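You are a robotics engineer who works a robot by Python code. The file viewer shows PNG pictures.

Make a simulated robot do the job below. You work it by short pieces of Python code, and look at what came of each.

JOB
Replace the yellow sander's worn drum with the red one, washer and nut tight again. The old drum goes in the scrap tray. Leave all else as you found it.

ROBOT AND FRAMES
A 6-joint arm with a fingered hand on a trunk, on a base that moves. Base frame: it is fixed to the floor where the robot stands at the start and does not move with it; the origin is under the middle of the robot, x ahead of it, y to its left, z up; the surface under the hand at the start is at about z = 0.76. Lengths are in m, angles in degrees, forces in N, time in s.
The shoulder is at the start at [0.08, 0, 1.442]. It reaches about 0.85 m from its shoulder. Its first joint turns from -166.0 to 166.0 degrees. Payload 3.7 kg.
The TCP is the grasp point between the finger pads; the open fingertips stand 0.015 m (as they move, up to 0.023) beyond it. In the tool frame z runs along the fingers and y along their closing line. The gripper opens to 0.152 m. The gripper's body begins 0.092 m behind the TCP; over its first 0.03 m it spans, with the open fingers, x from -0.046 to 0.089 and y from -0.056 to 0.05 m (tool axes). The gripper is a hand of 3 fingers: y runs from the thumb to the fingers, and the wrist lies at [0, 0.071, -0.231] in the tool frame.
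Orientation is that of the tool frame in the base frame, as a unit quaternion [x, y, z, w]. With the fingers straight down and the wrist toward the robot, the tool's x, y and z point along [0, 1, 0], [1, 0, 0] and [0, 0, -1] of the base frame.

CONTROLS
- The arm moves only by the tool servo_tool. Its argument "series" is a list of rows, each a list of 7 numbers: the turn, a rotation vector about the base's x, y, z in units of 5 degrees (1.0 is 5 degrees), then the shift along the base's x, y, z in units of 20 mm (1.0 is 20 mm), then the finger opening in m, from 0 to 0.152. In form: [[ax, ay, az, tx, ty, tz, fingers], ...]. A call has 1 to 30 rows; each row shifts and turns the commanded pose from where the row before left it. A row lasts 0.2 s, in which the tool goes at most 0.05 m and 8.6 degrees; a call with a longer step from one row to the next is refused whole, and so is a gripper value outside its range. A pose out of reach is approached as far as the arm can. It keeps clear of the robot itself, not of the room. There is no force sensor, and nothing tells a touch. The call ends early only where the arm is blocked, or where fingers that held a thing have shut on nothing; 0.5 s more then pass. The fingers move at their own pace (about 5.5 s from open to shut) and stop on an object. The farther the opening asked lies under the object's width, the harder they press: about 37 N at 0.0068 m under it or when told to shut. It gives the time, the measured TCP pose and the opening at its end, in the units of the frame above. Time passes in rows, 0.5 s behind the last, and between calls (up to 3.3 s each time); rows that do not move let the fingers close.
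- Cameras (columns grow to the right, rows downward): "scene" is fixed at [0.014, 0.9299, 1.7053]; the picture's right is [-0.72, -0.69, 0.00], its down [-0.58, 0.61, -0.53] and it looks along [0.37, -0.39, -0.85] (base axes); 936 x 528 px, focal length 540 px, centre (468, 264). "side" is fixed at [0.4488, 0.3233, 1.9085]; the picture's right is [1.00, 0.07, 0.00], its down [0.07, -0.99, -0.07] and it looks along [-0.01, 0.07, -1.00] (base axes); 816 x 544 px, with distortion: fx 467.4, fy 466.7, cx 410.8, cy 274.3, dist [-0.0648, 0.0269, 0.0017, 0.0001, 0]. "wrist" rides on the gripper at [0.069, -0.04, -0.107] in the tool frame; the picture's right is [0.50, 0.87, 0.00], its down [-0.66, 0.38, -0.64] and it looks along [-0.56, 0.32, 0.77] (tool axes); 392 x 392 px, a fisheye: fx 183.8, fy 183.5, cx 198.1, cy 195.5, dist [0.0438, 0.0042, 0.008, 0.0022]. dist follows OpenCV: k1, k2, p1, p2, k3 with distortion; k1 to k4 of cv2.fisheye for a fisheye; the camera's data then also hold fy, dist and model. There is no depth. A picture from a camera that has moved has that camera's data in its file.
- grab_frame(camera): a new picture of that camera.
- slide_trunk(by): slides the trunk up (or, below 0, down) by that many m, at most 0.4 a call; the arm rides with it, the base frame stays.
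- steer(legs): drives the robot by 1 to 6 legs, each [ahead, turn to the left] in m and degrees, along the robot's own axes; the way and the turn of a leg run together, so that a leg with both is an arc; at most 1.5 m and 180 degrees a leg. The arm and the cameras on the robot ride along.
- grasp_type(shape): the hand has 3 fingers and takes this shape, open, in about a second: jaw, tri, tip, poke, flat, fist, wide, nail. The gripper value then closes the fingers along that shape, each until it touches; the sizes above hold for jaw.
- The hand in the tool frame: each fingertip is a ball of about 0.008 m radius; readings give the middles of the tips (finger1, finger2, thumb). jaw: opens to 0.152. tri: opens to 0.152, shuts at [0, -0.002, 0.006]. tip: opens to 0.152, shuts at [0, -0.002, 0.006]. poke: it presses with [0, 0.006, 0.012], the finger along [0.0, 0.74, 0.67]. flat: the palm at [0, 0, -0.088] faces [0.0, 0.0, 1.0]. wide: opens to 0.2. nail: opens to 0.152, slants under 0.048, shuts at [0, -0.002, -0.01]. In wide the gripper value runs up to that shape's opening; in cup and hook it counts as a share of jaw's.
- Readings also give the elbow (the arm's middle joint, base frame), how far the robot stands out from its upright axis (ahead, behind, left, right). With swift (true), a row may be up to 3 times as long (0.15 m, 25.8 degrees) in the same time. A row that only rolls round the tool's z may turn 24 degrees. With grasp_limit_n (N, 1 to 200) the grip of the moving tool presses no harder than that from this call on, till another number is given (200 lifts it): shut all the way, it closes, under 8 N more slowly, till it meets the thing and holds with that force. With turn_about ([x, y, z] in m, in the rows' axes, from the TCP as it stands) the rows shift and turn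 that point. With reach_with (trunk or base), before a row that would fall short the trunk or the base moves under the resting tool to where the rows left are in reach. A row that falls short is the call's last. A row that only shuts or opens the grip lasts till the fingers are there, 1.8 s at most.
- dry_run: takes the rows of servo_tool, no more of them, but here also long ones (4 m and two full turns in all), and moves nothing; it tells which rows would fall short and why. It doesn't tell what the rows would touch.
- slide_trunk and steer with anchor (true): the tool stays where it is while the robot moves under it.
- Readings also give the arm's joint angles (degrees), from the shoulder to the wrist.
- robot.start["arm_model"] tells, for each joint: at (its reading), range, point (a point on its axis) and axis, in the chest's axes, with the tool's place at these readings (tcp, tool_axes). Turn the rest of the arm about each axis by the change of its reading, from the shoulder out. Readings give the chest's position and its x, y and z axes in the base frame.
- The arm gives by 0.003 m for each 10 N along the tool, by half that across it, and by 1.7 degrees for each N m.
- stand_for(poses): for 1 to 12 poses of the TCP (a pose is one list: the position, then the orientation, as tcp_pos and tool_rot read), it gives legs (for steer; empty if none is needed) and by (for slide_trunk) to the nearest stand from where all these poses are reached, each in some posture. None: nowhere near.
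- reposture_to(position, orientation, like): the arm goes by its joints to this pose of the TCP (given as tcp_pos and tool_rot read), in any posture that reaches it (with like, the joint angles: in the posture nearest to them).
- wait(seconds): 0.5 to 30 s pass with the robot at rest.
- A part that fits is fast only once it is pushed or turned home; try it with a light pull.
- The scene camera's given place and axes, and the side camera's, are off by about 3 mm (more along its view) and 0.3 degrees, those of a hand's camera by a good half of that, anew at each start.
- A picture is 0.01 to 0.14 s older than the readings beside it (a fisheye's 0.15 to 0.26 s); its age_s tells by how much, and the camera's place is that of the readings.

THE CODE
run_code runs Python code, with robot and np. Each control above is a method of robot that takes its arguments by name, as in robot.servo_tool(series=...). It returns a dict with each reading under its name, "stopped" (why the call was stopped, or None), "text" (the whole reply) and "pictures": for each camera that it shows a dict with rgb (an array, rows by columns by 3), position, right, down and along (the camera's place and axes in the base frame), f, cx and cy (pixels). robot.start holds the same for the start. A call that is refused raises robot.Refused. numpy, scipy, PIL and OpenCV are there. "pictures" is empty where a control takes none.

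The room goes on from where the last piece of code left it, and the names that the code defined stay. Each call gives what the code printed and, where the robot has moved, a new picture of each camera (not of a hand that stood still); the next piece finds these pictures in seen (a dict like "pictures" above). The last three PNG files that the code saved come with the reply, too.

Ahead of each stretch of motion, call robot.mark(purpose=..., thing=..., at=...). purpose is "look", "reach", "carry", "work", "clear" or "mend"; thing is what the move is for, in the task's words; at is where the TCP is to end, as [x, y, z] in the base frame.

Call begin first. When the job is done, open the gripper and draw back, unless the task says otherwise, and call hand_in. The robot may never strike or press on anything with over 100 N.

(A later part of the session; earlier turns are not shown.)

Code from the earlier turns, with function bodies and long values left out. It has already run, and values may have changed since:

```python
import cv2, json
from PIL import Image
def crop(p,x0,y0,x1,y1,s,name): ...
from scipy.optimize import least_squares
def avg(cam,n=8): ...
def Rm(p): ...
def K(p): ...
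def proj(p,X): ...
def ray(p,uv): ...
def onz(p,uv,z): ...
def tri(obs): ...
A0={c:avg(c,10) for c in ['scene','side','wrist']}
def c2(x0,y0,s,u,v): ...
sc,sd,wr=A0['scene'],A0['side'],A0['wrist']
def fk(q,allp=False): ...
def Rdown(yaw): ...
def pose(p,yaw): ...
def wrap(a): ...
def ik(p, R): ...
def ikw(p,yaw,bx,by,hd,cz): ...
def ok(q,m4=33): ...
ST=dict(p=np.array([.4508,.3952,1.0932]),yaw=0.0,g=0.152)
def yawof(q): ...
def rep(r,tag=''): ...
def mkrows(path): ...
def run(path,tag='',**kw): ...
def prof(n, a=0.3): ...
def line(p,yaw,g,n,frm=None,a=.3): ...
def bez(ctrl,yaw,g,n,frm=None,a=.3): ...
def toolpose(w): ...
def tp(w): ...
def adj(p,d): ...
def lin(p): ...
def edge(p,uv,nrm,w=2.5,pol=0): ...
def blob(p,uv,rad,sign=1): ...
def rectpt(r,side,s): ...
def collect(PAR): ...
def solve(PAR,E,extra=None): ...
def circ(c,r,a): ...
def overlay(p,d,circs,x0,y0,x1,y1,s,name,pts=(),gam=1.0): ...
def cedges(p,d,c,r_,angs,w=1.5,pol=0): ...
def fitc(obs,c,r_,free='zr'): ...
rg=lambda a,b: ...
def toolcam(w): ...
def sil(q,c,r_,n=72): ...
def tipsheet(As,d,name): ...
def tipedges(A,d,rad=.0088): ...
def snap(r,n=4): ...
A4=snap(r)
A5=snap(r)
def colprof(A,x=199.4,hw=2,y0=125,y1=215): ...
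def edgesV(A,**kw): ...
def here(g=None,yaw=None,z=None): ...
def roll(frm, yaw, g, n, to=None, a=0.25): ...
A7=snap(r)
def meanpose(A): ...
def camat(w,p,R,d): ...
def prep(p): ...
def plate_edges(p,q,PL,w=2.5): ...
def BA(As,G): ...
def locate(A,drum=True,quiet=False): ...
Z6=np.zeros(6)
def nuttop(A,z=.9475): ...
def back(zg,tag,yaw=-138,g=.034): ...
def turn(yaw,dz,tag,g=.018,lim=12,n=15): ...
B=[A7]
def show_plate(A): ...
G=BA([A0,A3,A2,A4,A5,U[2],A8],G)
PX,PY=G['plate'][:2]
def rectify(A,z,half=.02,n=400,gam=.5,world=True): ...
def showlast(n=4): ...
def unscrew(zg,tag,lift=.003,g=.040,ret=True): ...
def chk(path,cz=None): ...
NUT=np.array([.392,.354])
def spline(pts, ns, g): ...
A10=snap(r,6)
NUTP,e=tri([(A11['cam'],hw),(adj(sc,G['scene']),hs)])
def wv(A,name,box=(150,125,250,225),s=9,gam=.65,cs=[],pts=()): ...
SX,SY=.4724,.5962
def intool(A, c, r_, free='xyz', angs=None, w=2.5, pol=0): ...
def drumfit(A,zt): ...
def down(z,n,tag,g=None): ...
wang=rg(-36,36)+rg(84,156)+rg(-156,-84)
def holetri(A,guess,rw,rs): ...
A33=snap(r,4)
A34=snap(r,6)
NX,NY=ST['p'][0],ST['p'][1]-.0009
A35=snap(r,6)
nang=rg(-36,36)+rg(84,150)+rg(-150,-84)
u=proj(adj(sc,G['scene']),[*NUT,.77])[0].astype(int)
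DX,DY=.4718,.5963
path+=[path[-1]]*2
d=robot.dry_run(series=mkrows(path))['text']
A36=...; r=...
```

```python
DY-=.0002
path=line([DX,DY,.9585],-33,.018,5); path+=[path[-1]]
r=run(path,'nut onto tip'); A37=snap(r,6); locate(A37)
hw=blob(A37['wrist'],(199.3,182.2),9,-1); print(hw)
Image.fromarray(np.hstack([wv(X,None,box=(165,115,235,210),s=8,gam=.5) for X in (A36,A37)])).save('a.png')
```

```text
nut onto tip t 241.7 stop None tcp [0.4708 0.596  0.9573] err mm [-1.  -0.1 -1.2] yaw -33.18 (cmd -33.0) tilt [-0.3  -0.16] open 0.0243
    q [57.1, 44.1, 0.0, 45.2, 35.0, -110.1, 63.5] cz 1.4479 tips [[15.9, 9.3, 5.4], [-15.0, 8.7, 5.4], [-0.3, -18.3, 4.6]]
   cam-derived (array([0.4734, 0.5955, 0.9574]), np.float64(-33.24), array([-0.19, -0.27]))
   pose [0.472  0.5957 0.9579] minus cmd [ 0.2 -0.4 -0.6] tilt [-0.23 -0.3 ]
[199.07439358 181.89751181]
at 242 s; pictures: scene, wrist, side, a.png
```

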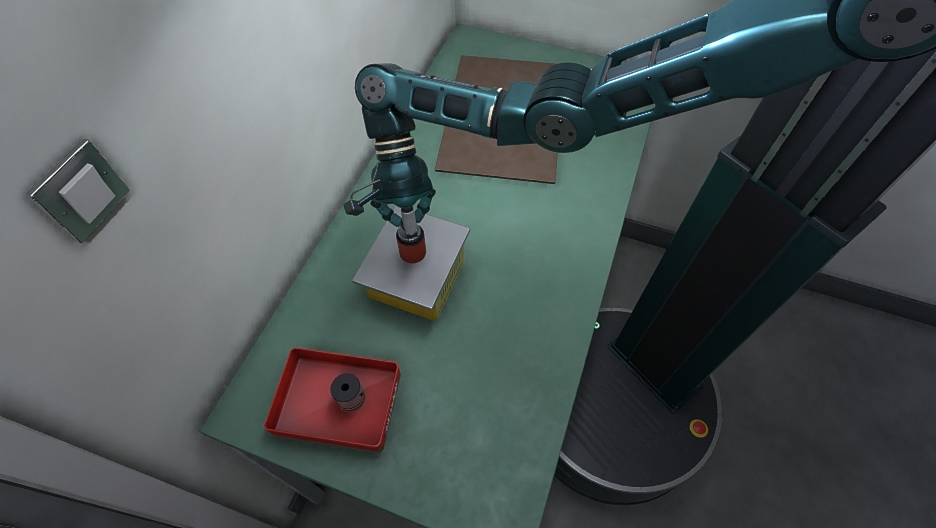

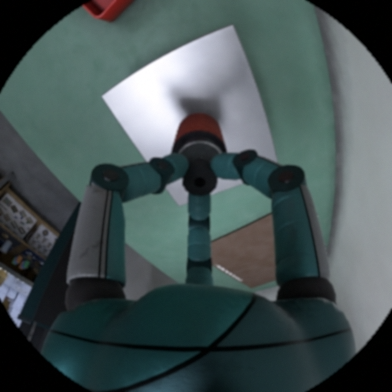

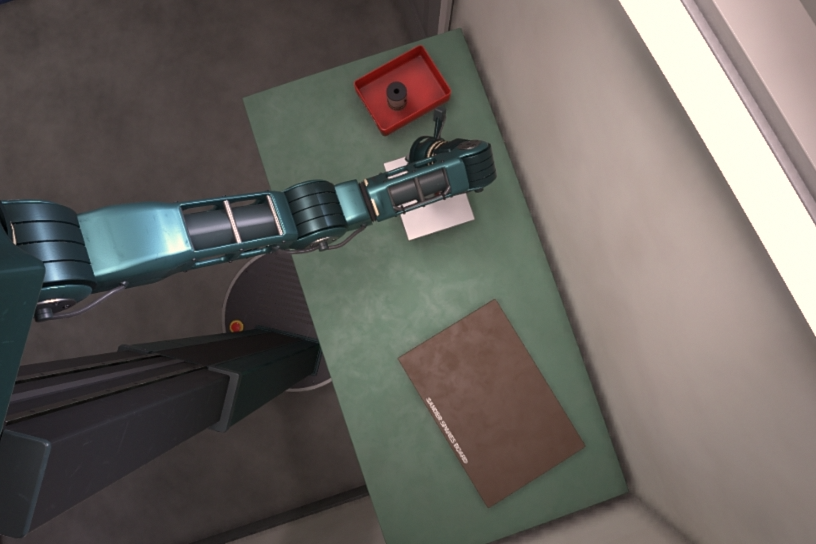

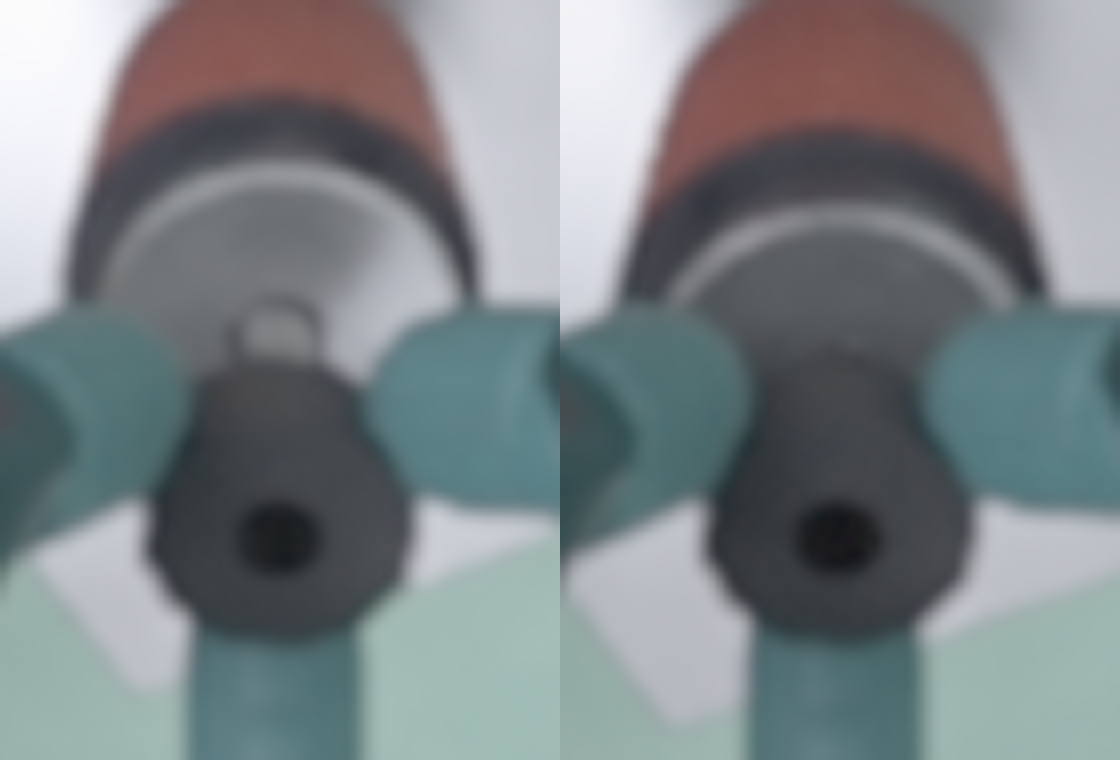

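```python
robot.mark(purpose='work',thing='nut',at=[SX,SY,0.947])
DX,DY=.4720,.5964
path=line([DX,DY,.9508],-30,.018,4); path+=[path[-1]]
path+=line([DX-.0003,DY,.9502],-138,.018,17,frm=path[-1],a=.2); path+=[path[-1]]
r=run(path,'tight1'); T=[snap(r,6)]; locate(T[-1]); print(nuttop(T[-1],.951)); print(edgesV(T[-1]))
def showT(L):
    Image.fromarray(np.vstack([np.hstack([rectify(A,.9493) for A in L]),np.hstack([cv2.resize(wv(A,None,box=(165,125,235,210),s=6,gam=.5),(400,486)) for A in L])])).save('a.png')
showT([A4,B[-1],T[-1]])
```

```text
tight1 t 246.8 stop None tcp [0.4726 0.5979 0.9503] err mm [0.9 1.5 0.1] yaw -138.26 (cmd -138.0) tilt [0.03 0.62] open 0.0244
    q [52.3, 21.5, 0.0, 84.5, 9.4, -66.8, 166.6] cz 1.4479 tips [[15.9, 9.3, 5.4], [-16.5, 9.2, 5.1], [-0.3, -18.3, 4.6]]
   cam-derived (array([0.473 , 0.5963, 0.9507]), np.float64(-138.22), array([0.05, 0.48]))
   pose [0.4724 0.5964 0.9505] minus cmd [0.7 0.  0.3] tilt [-0.11  0.5 ]
(array([0.4726, 0.5962, 0.9507, 0.0126]), 0.13, 34)
[(133.7, -12), (139.7, 12), (143.5, 38), (146.5, -45), (159.4, 4), (167.4, 12), (177.4, 62), (184.3, -73), (187.1, 21), (196.5, 2)]
at 247 s; pictures: scene, wrist, side, a.png
```

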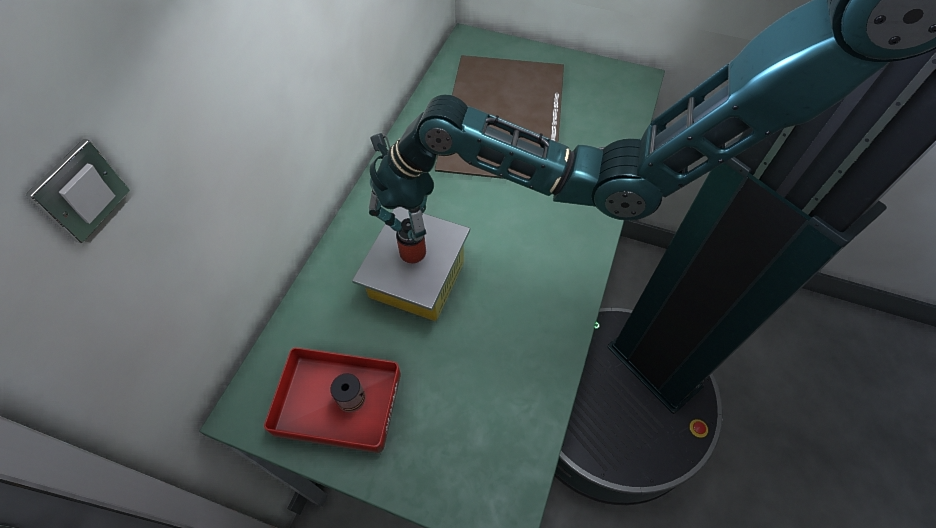

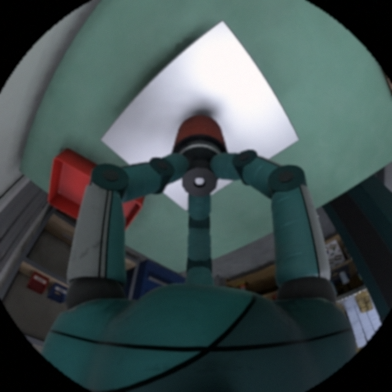

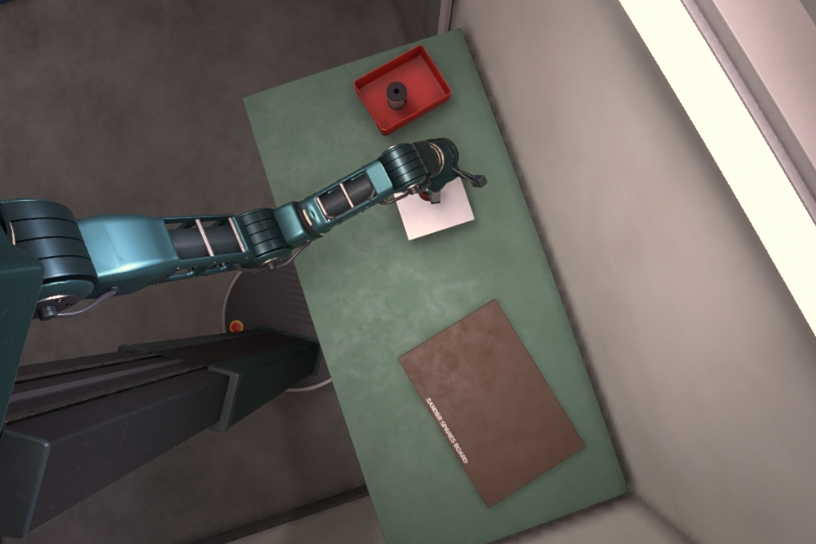

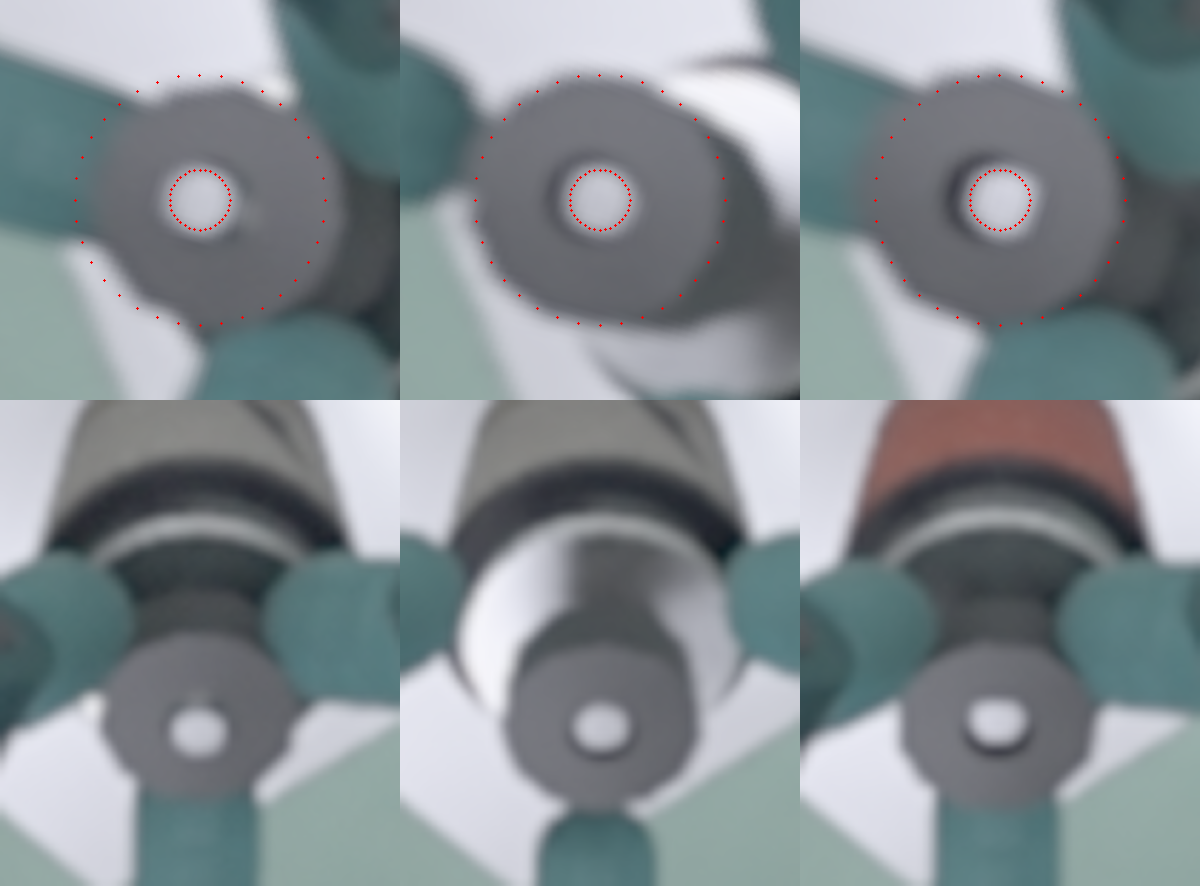

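```python
DX,DY=.4718,.5964
def screw(zg,tag,dz=-.001,g=.018,go=.041,yaw=-138,n=15,**kw):
    path=[here(go)]; path+=roll(path[-1],-30,go,9,to=[DX,DY,zg]); path+=[path[-1][:4]+(g,)]*2
    path+=line([DX,DY,zg+dz],yaw,g,n,frm=path[-1],a=.14); path+=[path[-1]]
    r=run(path,tag,**kw); A=snap(r); T.append(A); locate(A); v=nuttop(A,zg-.001); print('   nut top',v); showT([A4]+T[-3:]); return A,v[0][2]
zg=.951
for k in (2,3):
    A,zt=screw(zg,f'tight{k}'); zg-=.000375
    if A['r']['stopped'] or A['r']['opening']>.03: break
```

```text
tight2 t 254.7 stop None tcp [0.4728 0.5964 0.9499] err mm [ 1.   0.  -0.1] yaw -138.16 (cmd -138.0) tilt [-0.13  0.56] open 0.0262
    q [52.3, 21.5, 0.0, 84.3, 9.5, -66.6, 166.3] cz 1.4479 tips [[15.4, 9.1, 4.8], [-16.5, 9.2, 5.1], [-0.3, -18.3, 4.6]]
   cam-derived (array([0.4736, 0.5953, 0.9499]), np.float64(-138.07), array([-0.12,  0.47]))
   pose [0.4728 0.5959 0.9493] minus cmd [ 1.  -0.5 -0.7] tilt [-0.16  0.47]
   nut top (array([0.4726, 0.5962, 0.9503, 0.0126]), 0.09, 34)
tight3 t 262.4 stop None tcp [0.4739 0.5953 0.9483] err mm [ 2.1 -1.1 -1.3] yaw -138.05 (cmd -138.0) tilt [-0.01  0.26] open 0.0237
    q [52.3, 21.6, 0.0, 84.0, 9.3, -66.5, 166.4] cz 1.4471 tips [[16.5, 8.6, 4.7], [-17.9, 9.4, 4.7], [-0.3, -18.3, 4.6]]
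   cam-derived (array([0.4727, 0.597 , 0.9499]), np.float64(-138.13), array([-0.16,  0.32]))
   pose [0.4732 0.5961 0.9481] minus cmd [ 1.4 -0.3 -1.5] tilt [-0.21  0.27]
   nut top (array([0.4726, 0.5962, 0.9502, 0.0127]), 0.17, 35)
at 262 s; pictures: scene, wrist, side, a.png
```

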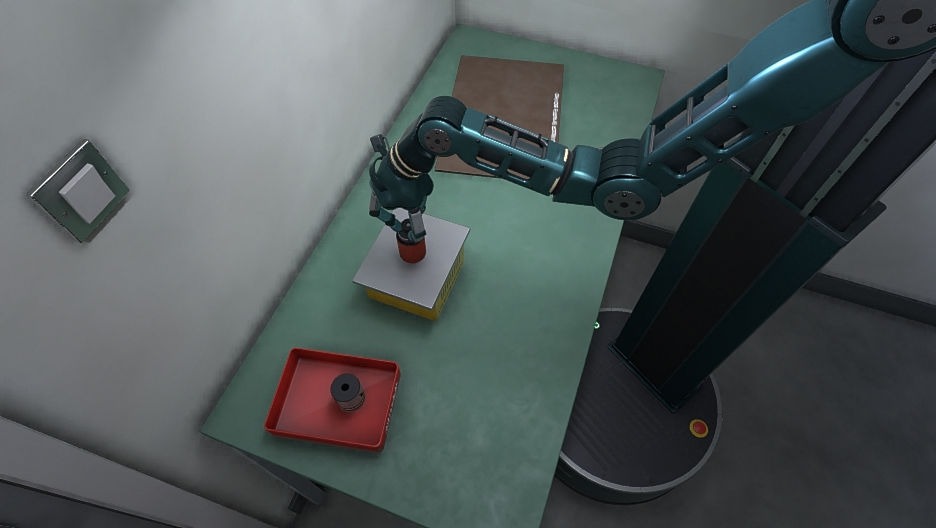

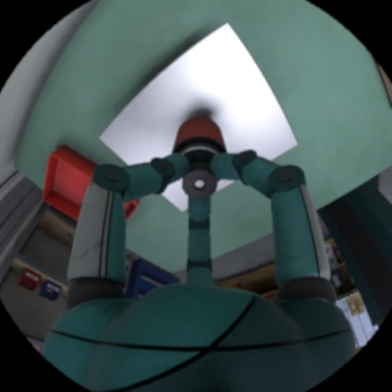

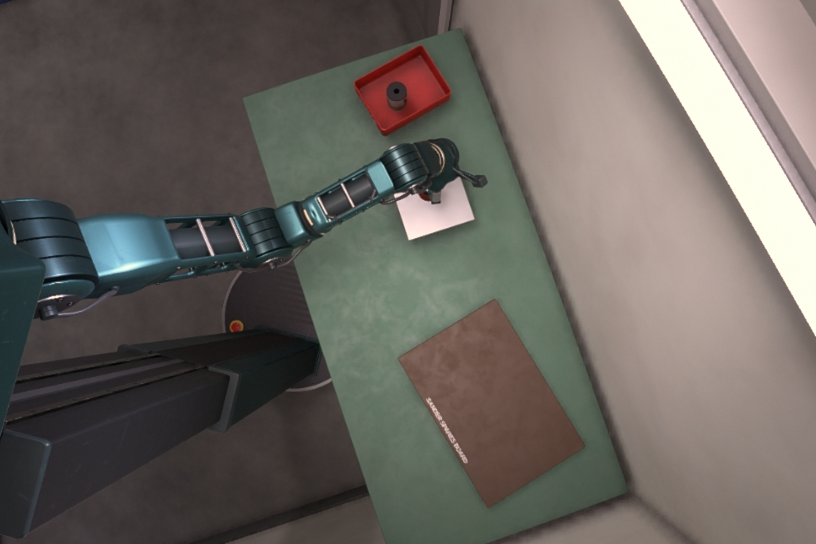

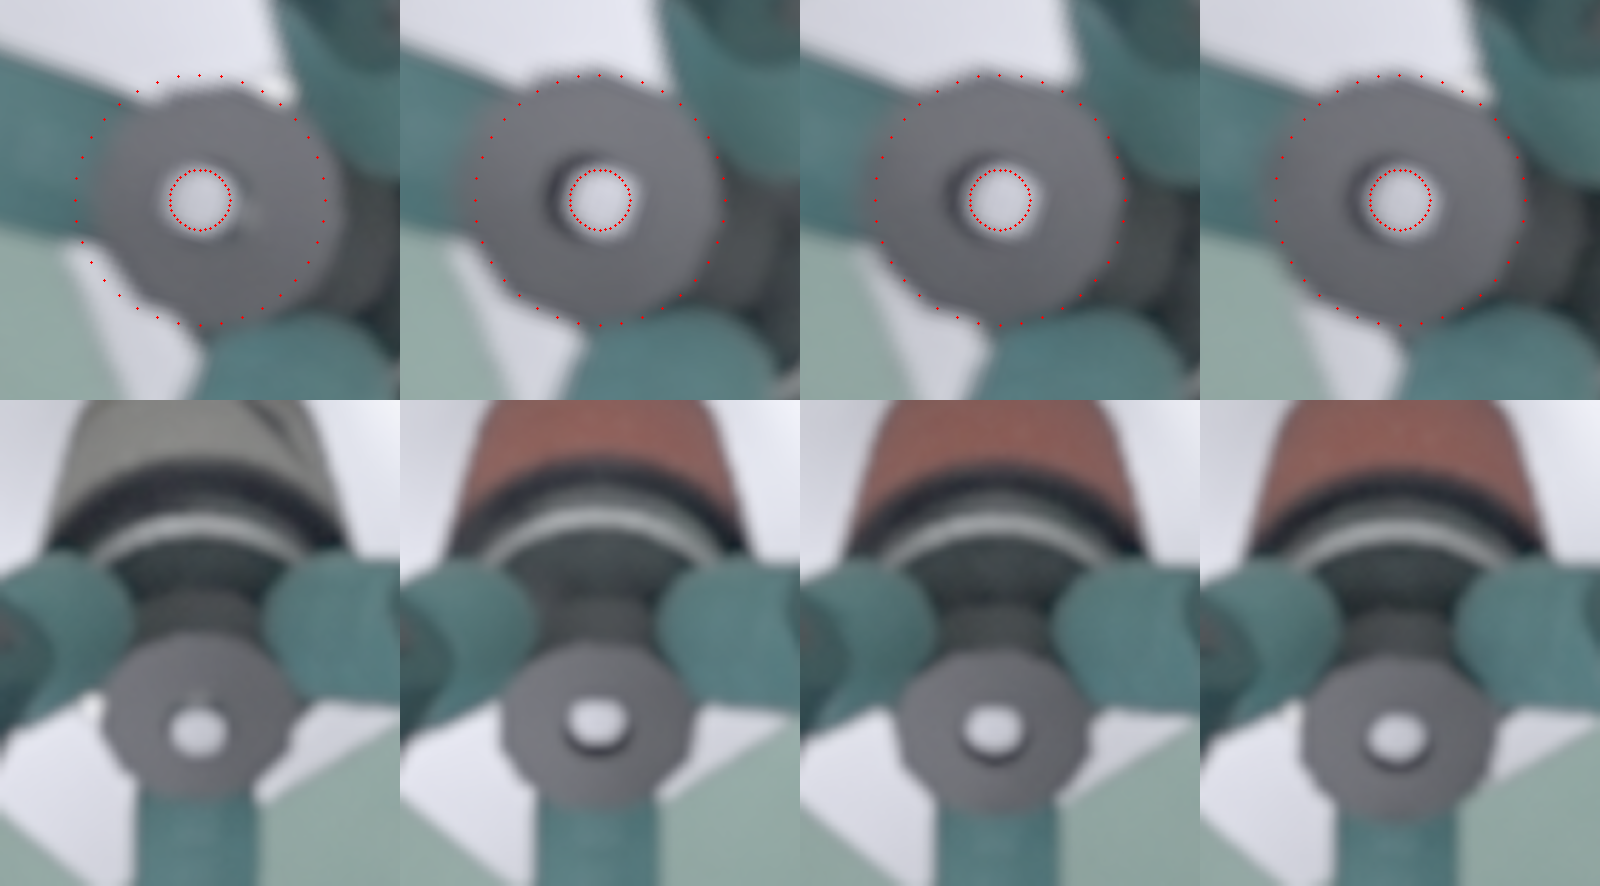

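```python
def nutrel(A):
    q=A['cam']; tb=blob(A['wrist'],proj(q,[PX,PY,.9493])[0],8); c=onz(q,tb,.9493)[0]; z=.9485
    for it in range(3):
        o=[cedges(q,Z6,(c[0],c[1],z),.0126,list(range(96,151,3))+list(range(-150,-95,3)),w=2,pol=1),cedges(q,Z6,(c[0],c[1],z),.0126,list(range(-42,43,3)),w=2,pol=-1)]
        z=fitc(o,(c[0],c[1],z),.0126)[0][2]
    return round((z-.9493)*1e3,1)
locate(A5,quiet=True)
print('start',nutrel(A4),nutrel(A5),'after 105',nutrel(A7),nutrel(B[1]),'after 969',nutrel(B[-1]),'now',[nutrel(A) for A in T])
DX=.4715
for k in (4,5,6,7):
    A,zt=screw(zg,f'tight{k}',dz=-.0004); zg-=.000375; print('   rel',nutrel(A))
    if A['r']['stopped'] or A['r']['opening']>.03: break
```

```text
start -2.5 -2.2 after 105 -2.3 -2.0 after 969 0.9 now [np.float64(2.0), np.float64(1.7), np.float64(1.6)]
tight4 t 270.5 stop None tcp [0.4737 0.5957 0.9484] err mm [ 2.2 -0.7 -1.4] yaw -138.05 (cmd -138.0) tilt [-0.12  0.3 ] open 0.0233
    q [52.1, 21.6, 0.0, 84.0, 9.1, -66.5, 166.6] cz 1.4479 tips [[16.3, 8.7, 6.3], [-15.9, 9.3, 4.5], [-0.3, -18.3, 4.6]]
   cam-derived (array([0.4725, 0.5974, 0.9501]), np.float64(-138.14), array([-0.19,  0.3 ]))
   pose [0.4731 0.5965 0.9485] minus cmd [ 1.6  0.1 -1.4] tilt [-0.19  0.26]
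   nut top (array([0.4726, 0.5962, 0.9495, 0.0127]), 0.11, 34)
   rel 1.0
tight5 t 279.4 stop None tcp [0.4726 0.5954 0.9483] err mm [ 1.1 -1.  -1.2] yaw -137.90 (cmd -138.0) tilt [-0.21  0.09] open 0.0272
    q [52.2, 21.5, 0.0, 84.1, 9.3, -66.8, 166.3] cz 1.447 tips [[16.1, 9.0, 4.2], [-15.9, 9.3, 4.5], [0.0, -18.8, 4.7]]
   cam-derived (array([0.4725, 0.5956, 0.9486]), np.float64(-137.98), array([-0.21,  0.09]))
   pose [0.4725 0.596  0.9483] minus cmd [ 1.  -0.4 -1.2] tilt [-0.25  0.09]
   nut top (array([0.4726, 0.5962, 0.9493, 0.0127]), 0.14, 34)
   rel 0.7
tight6 t 287.8 stop None tcp [0.4732 0.5957 0.9498] err mm [ 1.7 -0.7  0.7] yaw -138.01 (cmd -138.0) tilt [-0.27  0.24] open 0.0253
    q [52.4, 21.6, 0.0, 84.3, 9.5, -66.9, 166.3] cz 1.447 tips [[16.7, 8.6, 4.0], [-15.9, 9.3, 4.5], [0.0, -18.8, 4.7]]
   cam-derived (array([0.4716, 0.5955, 0.9515]), np.float64(-137.97), array([-0.25,  0.26]))
   pose [0.473  0.5959 0.9496] minus cmd [ 1.5 -0.5  0.5] tilt [-0.31  0.27]
   nut top (array([0.4726, 0.5962, 0.9488, 0.0127]), 0.15, 33)
   rel 0.3
tight7 t 296.1 stop None tcp [0.4734 0.5965 0.9503] err mm [1.9 0.1 1.6] yaw -137.90 (cmd -138.0) tilt [-0.22  0.35] open 0.023
    q [52.3, 21.6, 0.0, 84.3, 9.6, -66.8, 166.2] cz 1.4471 tips [[16.1, 9.8, 4.8], [-15.9, 9.3, 4.5], [-0.1, -17.6, 6.3]]
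   cam-derived (array([0.4726, 0.5965, 0.9507]), np.float64(-137.86), array([-0.12,  0.45]))
   pose [0.473  0.5965 0.9497] minus cmd [1.5 0.1 1. ] tilt [-0.2   0.38]
   nut top (array([0.4726, 0.5962, 0.9487, 0.0127]), 0.09, 34)
   rel 0.0
at 296 s; pictures: scene, wrist, side, a.png
```

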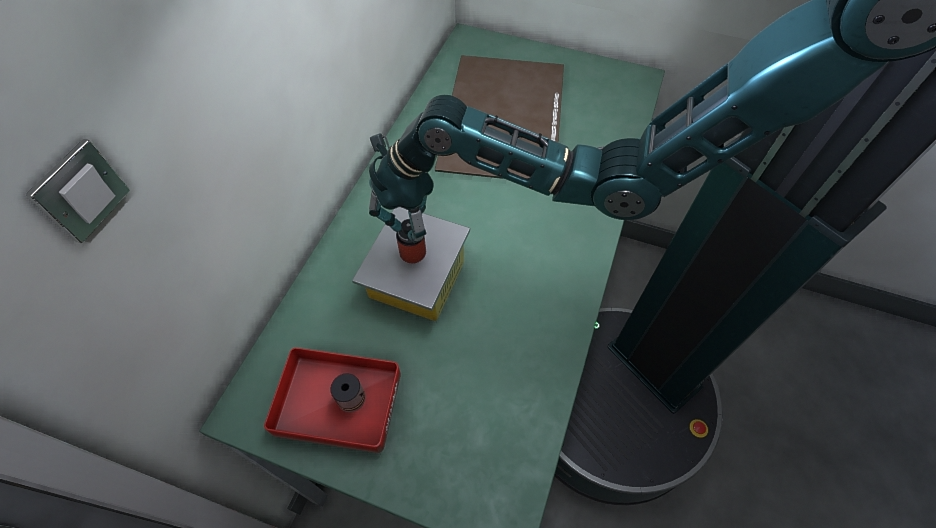

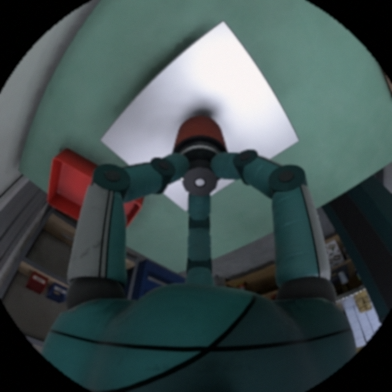

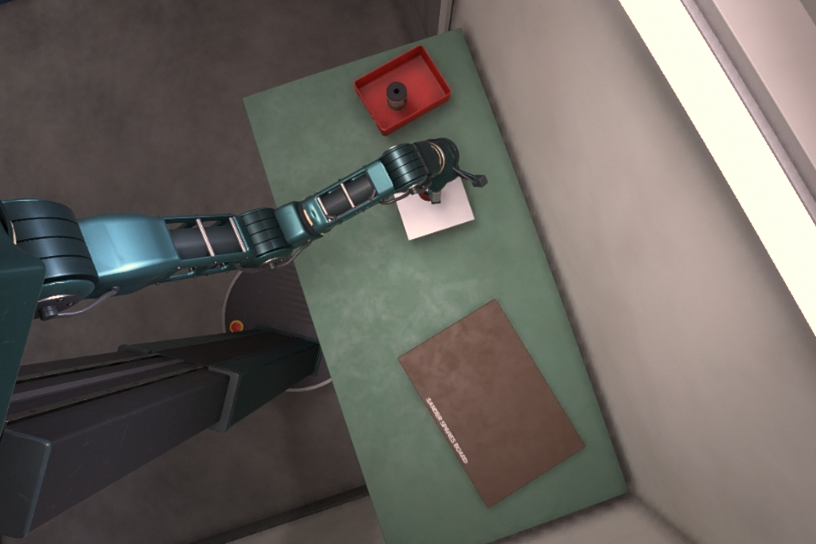

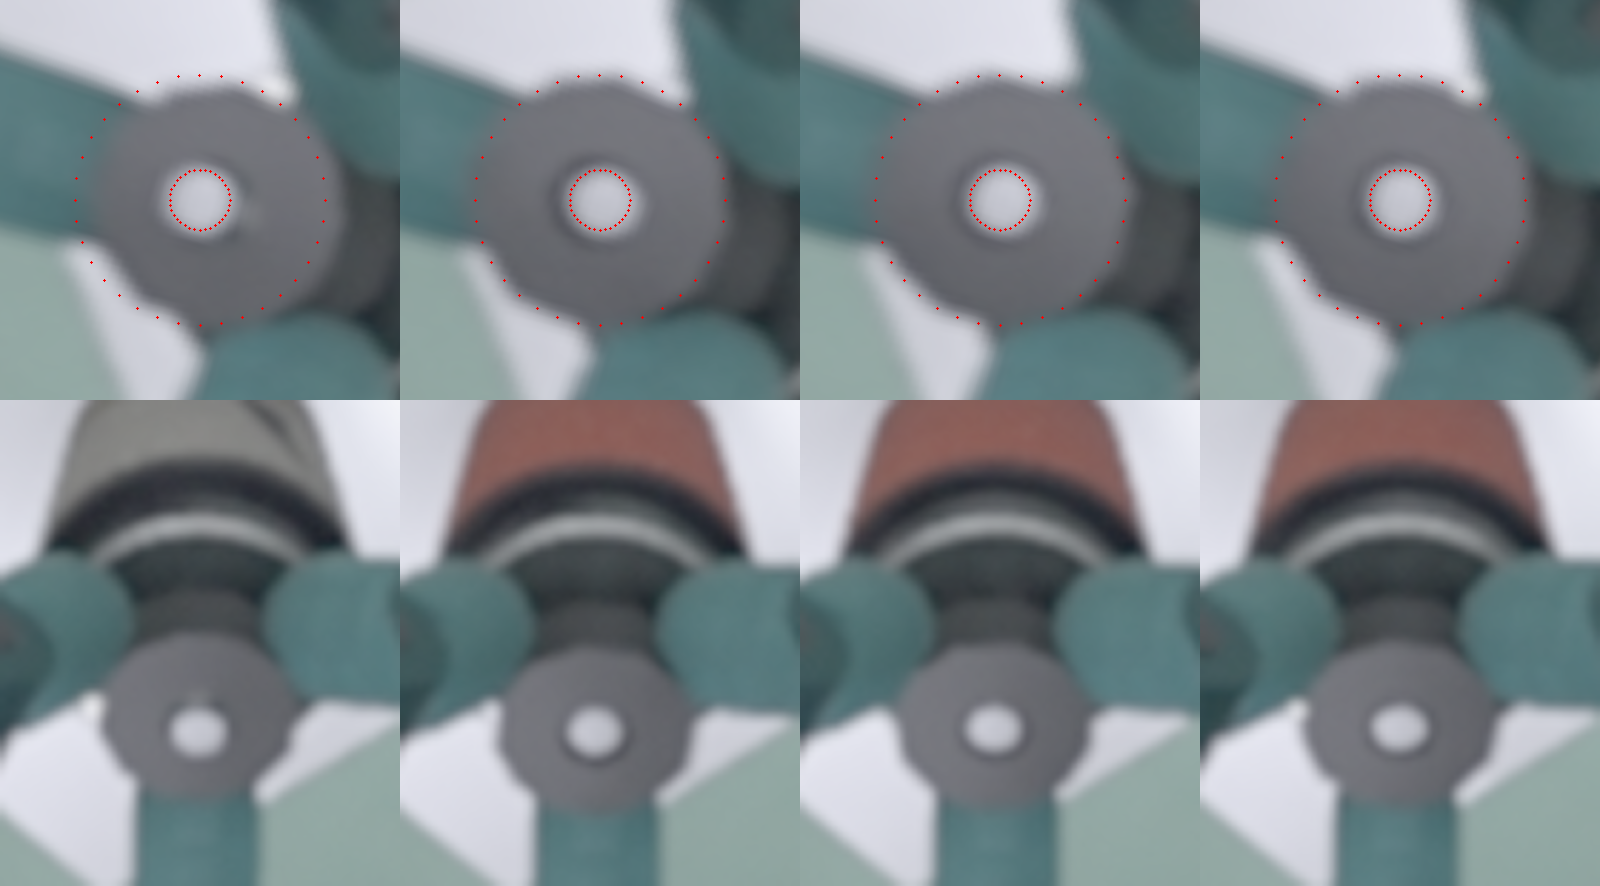

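```python
def rebase(A,k=.5):
    e=A['pose'][0]-ST['p']-np.array([.0011,-.0002,-.001]); ST['p']=ST['p']+k*np.clip(e,-.003,.003)
for k in (8,9,10,11,12):
    rebase(T[-1])
    A,zt=screw(zg,f'tight{k}',dz=-.0004); zg-=.000375; rel=nutrel(A); print('   rel',rel)
    if A['r']['stopped'] or A['r']['opening']>.03 or abs(yawof(A['r']['tool_rot'])[0]+138)>1: break
```

```text
tight8 t 304.1 stop None tcp [0.4733 0.5957 0.9482] err mm [ 1.8 -0.7 -0.1] yaw -137.75 (cmd -138.0) tilt [-0.05 -0.1 ] open 0.026
    q [52.1, 21.6, 0.0, 84.1, 9.1, -66.7, 166.2] cz 1.4471 tips [[16.4, 8.7, 5.1], [-15.9, 9.3, 4.5], [0.1, -19.1, 5.0]]
   cam-derived (array([0.472 , 0.5961, 0.9498]), np.float64(-137.74), array([-0.11, -0.1 ]))
   pose [0.4727 0.596  0.9485] minus cmd [ 1.2 -0.4  0.2] tilt [-0.13 -0.1 ]
   nut top (array([0.4726, 0.5962, 0.9483, 0.0127]), 0.08, 34)
   rel -0.4
tight9 t 311.7 stop None tcp [0.4725 0.5958 0.9481] err mm [ 1.  -0.6  0.1] yaw -137.44 (cmd -138.0) tilt [0.09 0.21] open 0.0262
    q [52.2, 21.4, 0.0, 84.0, 9.6, -66.3, 165.7] cz 1.4471 tips [[16.4, 8.7, 5.1], [-15.9, 9.3, 4.5], [0.1, -19.1, 5.0]]
   cam-derived (array([0.4723, 0.5954, 0.9474]), np.float64(-137.51), array([0.03, 0.23]))
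   pose [0.4725 0.5961 0.9472] minus cmd [ 1.  -0.3 -0.8] tilt [-0.03  0.22]
   nut top (array([0.4726, 0.5962, 0.9478, 0.0127]), 0.12, 35)
   rel -0.8
tight10 t 319.3 stop None tcp [0.4726 0.5958 0.9481] err mm [ 1.1 -0.6  0.5] yaw -137.54 (cmd -138.0) tilt [-0.22  0.35] open 0.0238
    q [52.4, 21.5, 0.0, 83.8, 10.0, -66.5, 165.6] cz 1.4471 tips [[16.1, 9.2, 5.4], [-15.9, 9.3, 4.5], [0.4, -18.6, 5.3]]
   cam-derived (array([0.473 , 0.5955, 0.9486]), np.float64(-137.54), array([-0.25,  0.43]))
   pose [0.4727 0.5962 0.9473] minus cmd [ 1.2 -0.2 -0.3] tilt [-0.32  0.4 ]
   nut top (array([0.4726, 0.5962, 0.9474, 0.0127]), 0.11, 34)
   rel -1.1
tight11 t 327.1 stop None tcp [0.4724 0.596  0.9459] err mm [ 0.9 -0.4 -1.3] yaw -137.44 (cmd -138.0) tilt [-0.07  0.41] open 0.0282
    q [52.4, 21.4, 0.0, 83.8, 10.0, -66.3, 165.5] cz 1.4471 tips [[16.5, 8.8, 3.7], [-15.9, 9.3, 4.5], [-0.2, -19.4, 5.0]]
   cam-derived (array([0.4728, 0.5964, 0.9469]), np.float64(-137.38), array([-0.06,  0.28]))
   pose [0.4725 0.5961 0.9463] minus cmd [ 1.  -0.3 -1. ] tilt [-0.15  0.31]
   nut top (array([0.4726, 0.5962, 0.9471, 0.0127]), 0.13, 34)
   rel -1.7
tight12 t 335.1 stop None tcp [0.4723 0.5963 0.9464] err mm [ 0.8 -0.1 -0.4] yaw -137.80 (cmd -138.0) tilt [-0.12  0.3 ] open 0.0242
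    q [52.3, 21.5, 0.0, 83.9, 9.6, -66.3, 165.9] cz 1.4472 tips [[16.3, 8.3, 5.6], [-15.9, 9.3, 4.5], [-0.4, -18.3, 5.4]]
   cam-derived (array([0.4718, 0.5957, 0.9481]), np.float64(-137.7), array([-0.11,  0.21]))
   pose [0.4724 0.5964 0.9472] minus cmd [0.9 0.  0.3] tilt [-0.2   0.26]
   nut top (array([0.4726, 0.5962, 0.9467, 0.0127]), 0.14, 34)
   rel -1.8
at 335 s; pictures: scene, wrist, side, a.png
```

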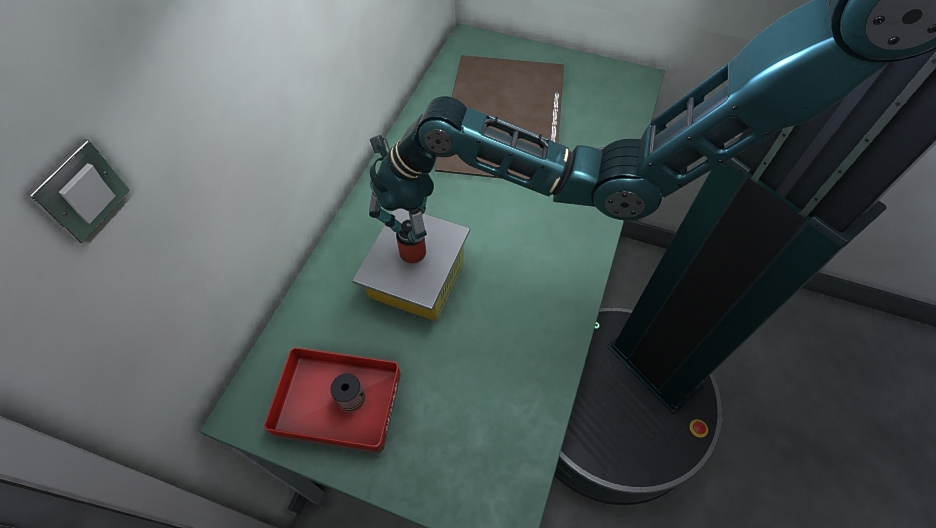

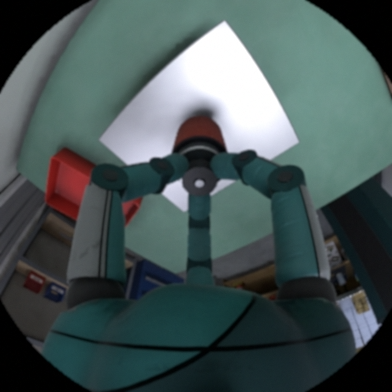

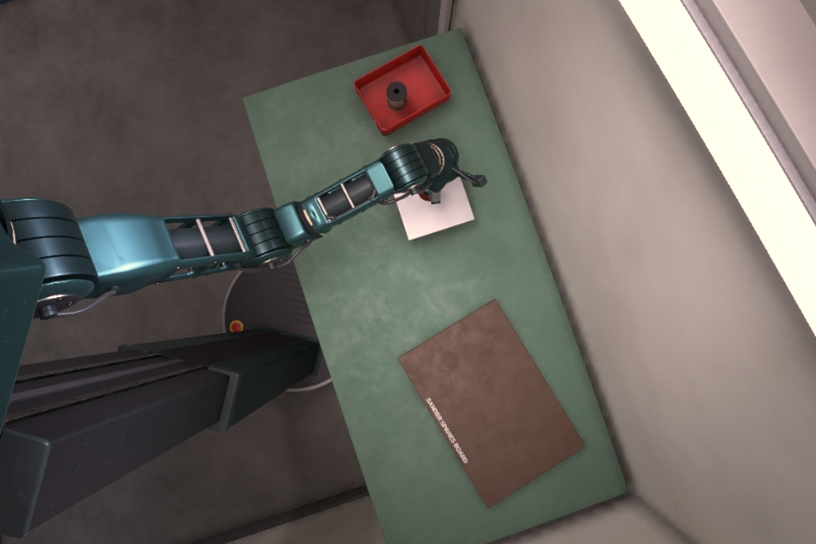

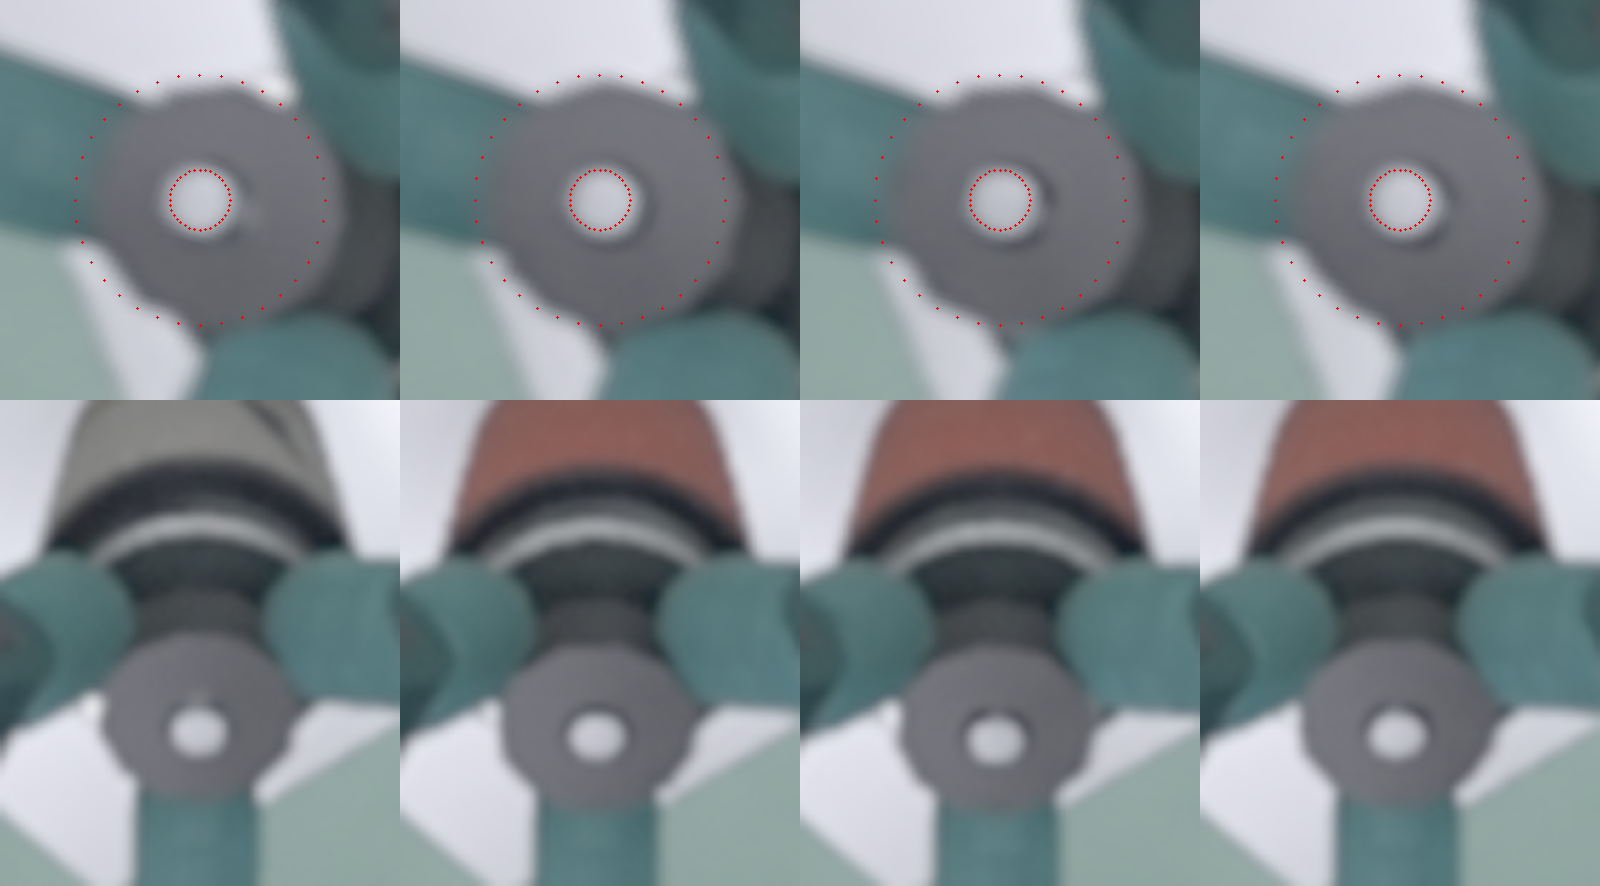

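```python
def nutrad(A):
    q=A['cam']; tb=blob(A['wrist'],proj(q,[PX,PY,.9493])[0],8); c=onz(q,tb,.9493)[0]; z=.9493+nutrel(A)/1e3
    out=[]
    for angs,pol in ((range(92,152,2),1),(range(-150,-90,2),1),(range(-44,45,2),-1)):
        _,o=cedges(q,Z6,(c[0],c[1],z),.0126,list(angs),w=2,pol=pol)
        if len(o)<8: continue
        X=onz(q,o,z)[:,:2]-c[:2]; out.append((np.unwrap(np.arctan2(X[:,1],X[:,0])),np.linalg.norm(X,axis=1)*1e3))
    return out
def phase(A,n=12):
    seg=nutrad(A); rows=[];b=[]
    for i,(a,r_) in enumerate(seg):
        M=np.zeros((len(a),2+2*len(seg))); M[:,0]=np.cos(n*a); M[:,1]=np.sin(n*a); M[:,2+2*i]=1; M[:,3+2*i]=a-a.mean(); rows.append(M); b.append(r_)
    M=np.vstack(rows); b=np.concatenate(b)
    s=least_squares(lambda x:M@x-b,np.linalg.lstsq(M,b,rcond=None)[0],loss='cauchy',f_scale=.1).x
    return round(float(np.degrees(np.arctan2(s[1],s[0]))/n%(360/n)),1),round(float(np.hypot(*s[:2])),3)
for n in (8,9,10,11,12,13,14,16): print(n,np.mean([phase(A,n)[1] for A in T]).round(3))
print([phase(A) for A in T]); print([round((phase(A)[0]+108*i)%30,1) for i,A in enumerate(T)])
print('start',[phase(A) for A in (A4,A5,A7,B[1],B[-1])])
```

```text
8 0.077
9 0.106
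10 0.055
11 0.08
12 0.114
13 0.052
14 0.039
16 0.042
[(21.0, 0.124), (3.3, 0.121), (21.9, 0.061), (0.5, 0.075), (17.4, 0.151), (2.2, 0.114), (17.6, 0.112), (2.1, 0.117), (18.8, 0.126), (2.2, 0.088), (19.2, 0.141), (0.6, 0.137)]
[21.0, 21.3, 27.9, 24.5, 29.4, 2.2, 5.6, 8.1, 12.8, 14.2, 19.2, 18.6]
start [(20.8, 0.112), (12.8, 0.071), (9.0, 0.106), (5.5, 0.139), (9.7, 0.095)]
at 335 s; pictures: none, as the robot has not moved
```

```python
print([ (n,np.mean([phase(A,n)[1] for A in T]).round(3)) for n in (12,15,18)])
rebase(T[-1])
A,zt=screw(zg,'tight13',dz=-.0004,n=17); zg-=.000375; print('   rel',nutrel(A),'phase',phase(A))
def sander_shift(A):
    q=adj(A['scene'],G['scene']); prep(A['scene']); pe=plate_edges(A['scene'],q,G['plate'])
    def f(d):
        PL=G['plate']+[d[0],d[1],0,d[2],0,0]
        return np.concatenate([((proj(q,rectpt(PL,s_,o[:,0]))-o[:,1:3])*o[:,3:5]).sum(1)+d[3] for s_,o in pe])
    d=least_squares(f,np.zeros(4),loss='cauchy',f_scale=.3,x_scale=1e-3).x; return (d[:2]*1e3).round(2),round(np.degrees(d[2]),2)
print('sander',sander_shift(A0),sander_shift(A))
```

```text
[(12, np.float64(0.114)), (15, np.float64(0.078)), (18, np.float64(0.035))]
tight13 t 343.2 stop None tcp [0.4723 0.596  0.9456] err mm [ 0.8 -0.4 -0.9] yaw -137.39 (cmd -138.0) tilt [-0.21  0.09] open 0.027
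    q [52.3, 21.6, 0.0, 83.6, 9.8, -66.4, 165.5] cz 1.4471 tips [[16.3, 8.3, 5.6], [-15.9, 9.3, 4.5], [-0.6, -19.0, 5.4]]
   cam-derived (array([0.4722, 0.5959, 0.9462]), np.float64(-137.33), array([-0.24,  0.04]))
   pose [0.4724 0.5962 0.9461] minus cmd [ 0.9 -0.2 -0.4] tilt [-0.32  0.06]
   nut top (array([0.4726, 0.5962, 0.9464, 0.0127]), 0.09, 34)
   rel -2.2 phase (19.7, 0.096)
sander (array([-0.05,  0.02]), np.float64(-0.05)) (array([-0.19,  0.3 ]), np.float64(-0.06))
at 343 s; pictures: scene, wrist, side, a.png
```

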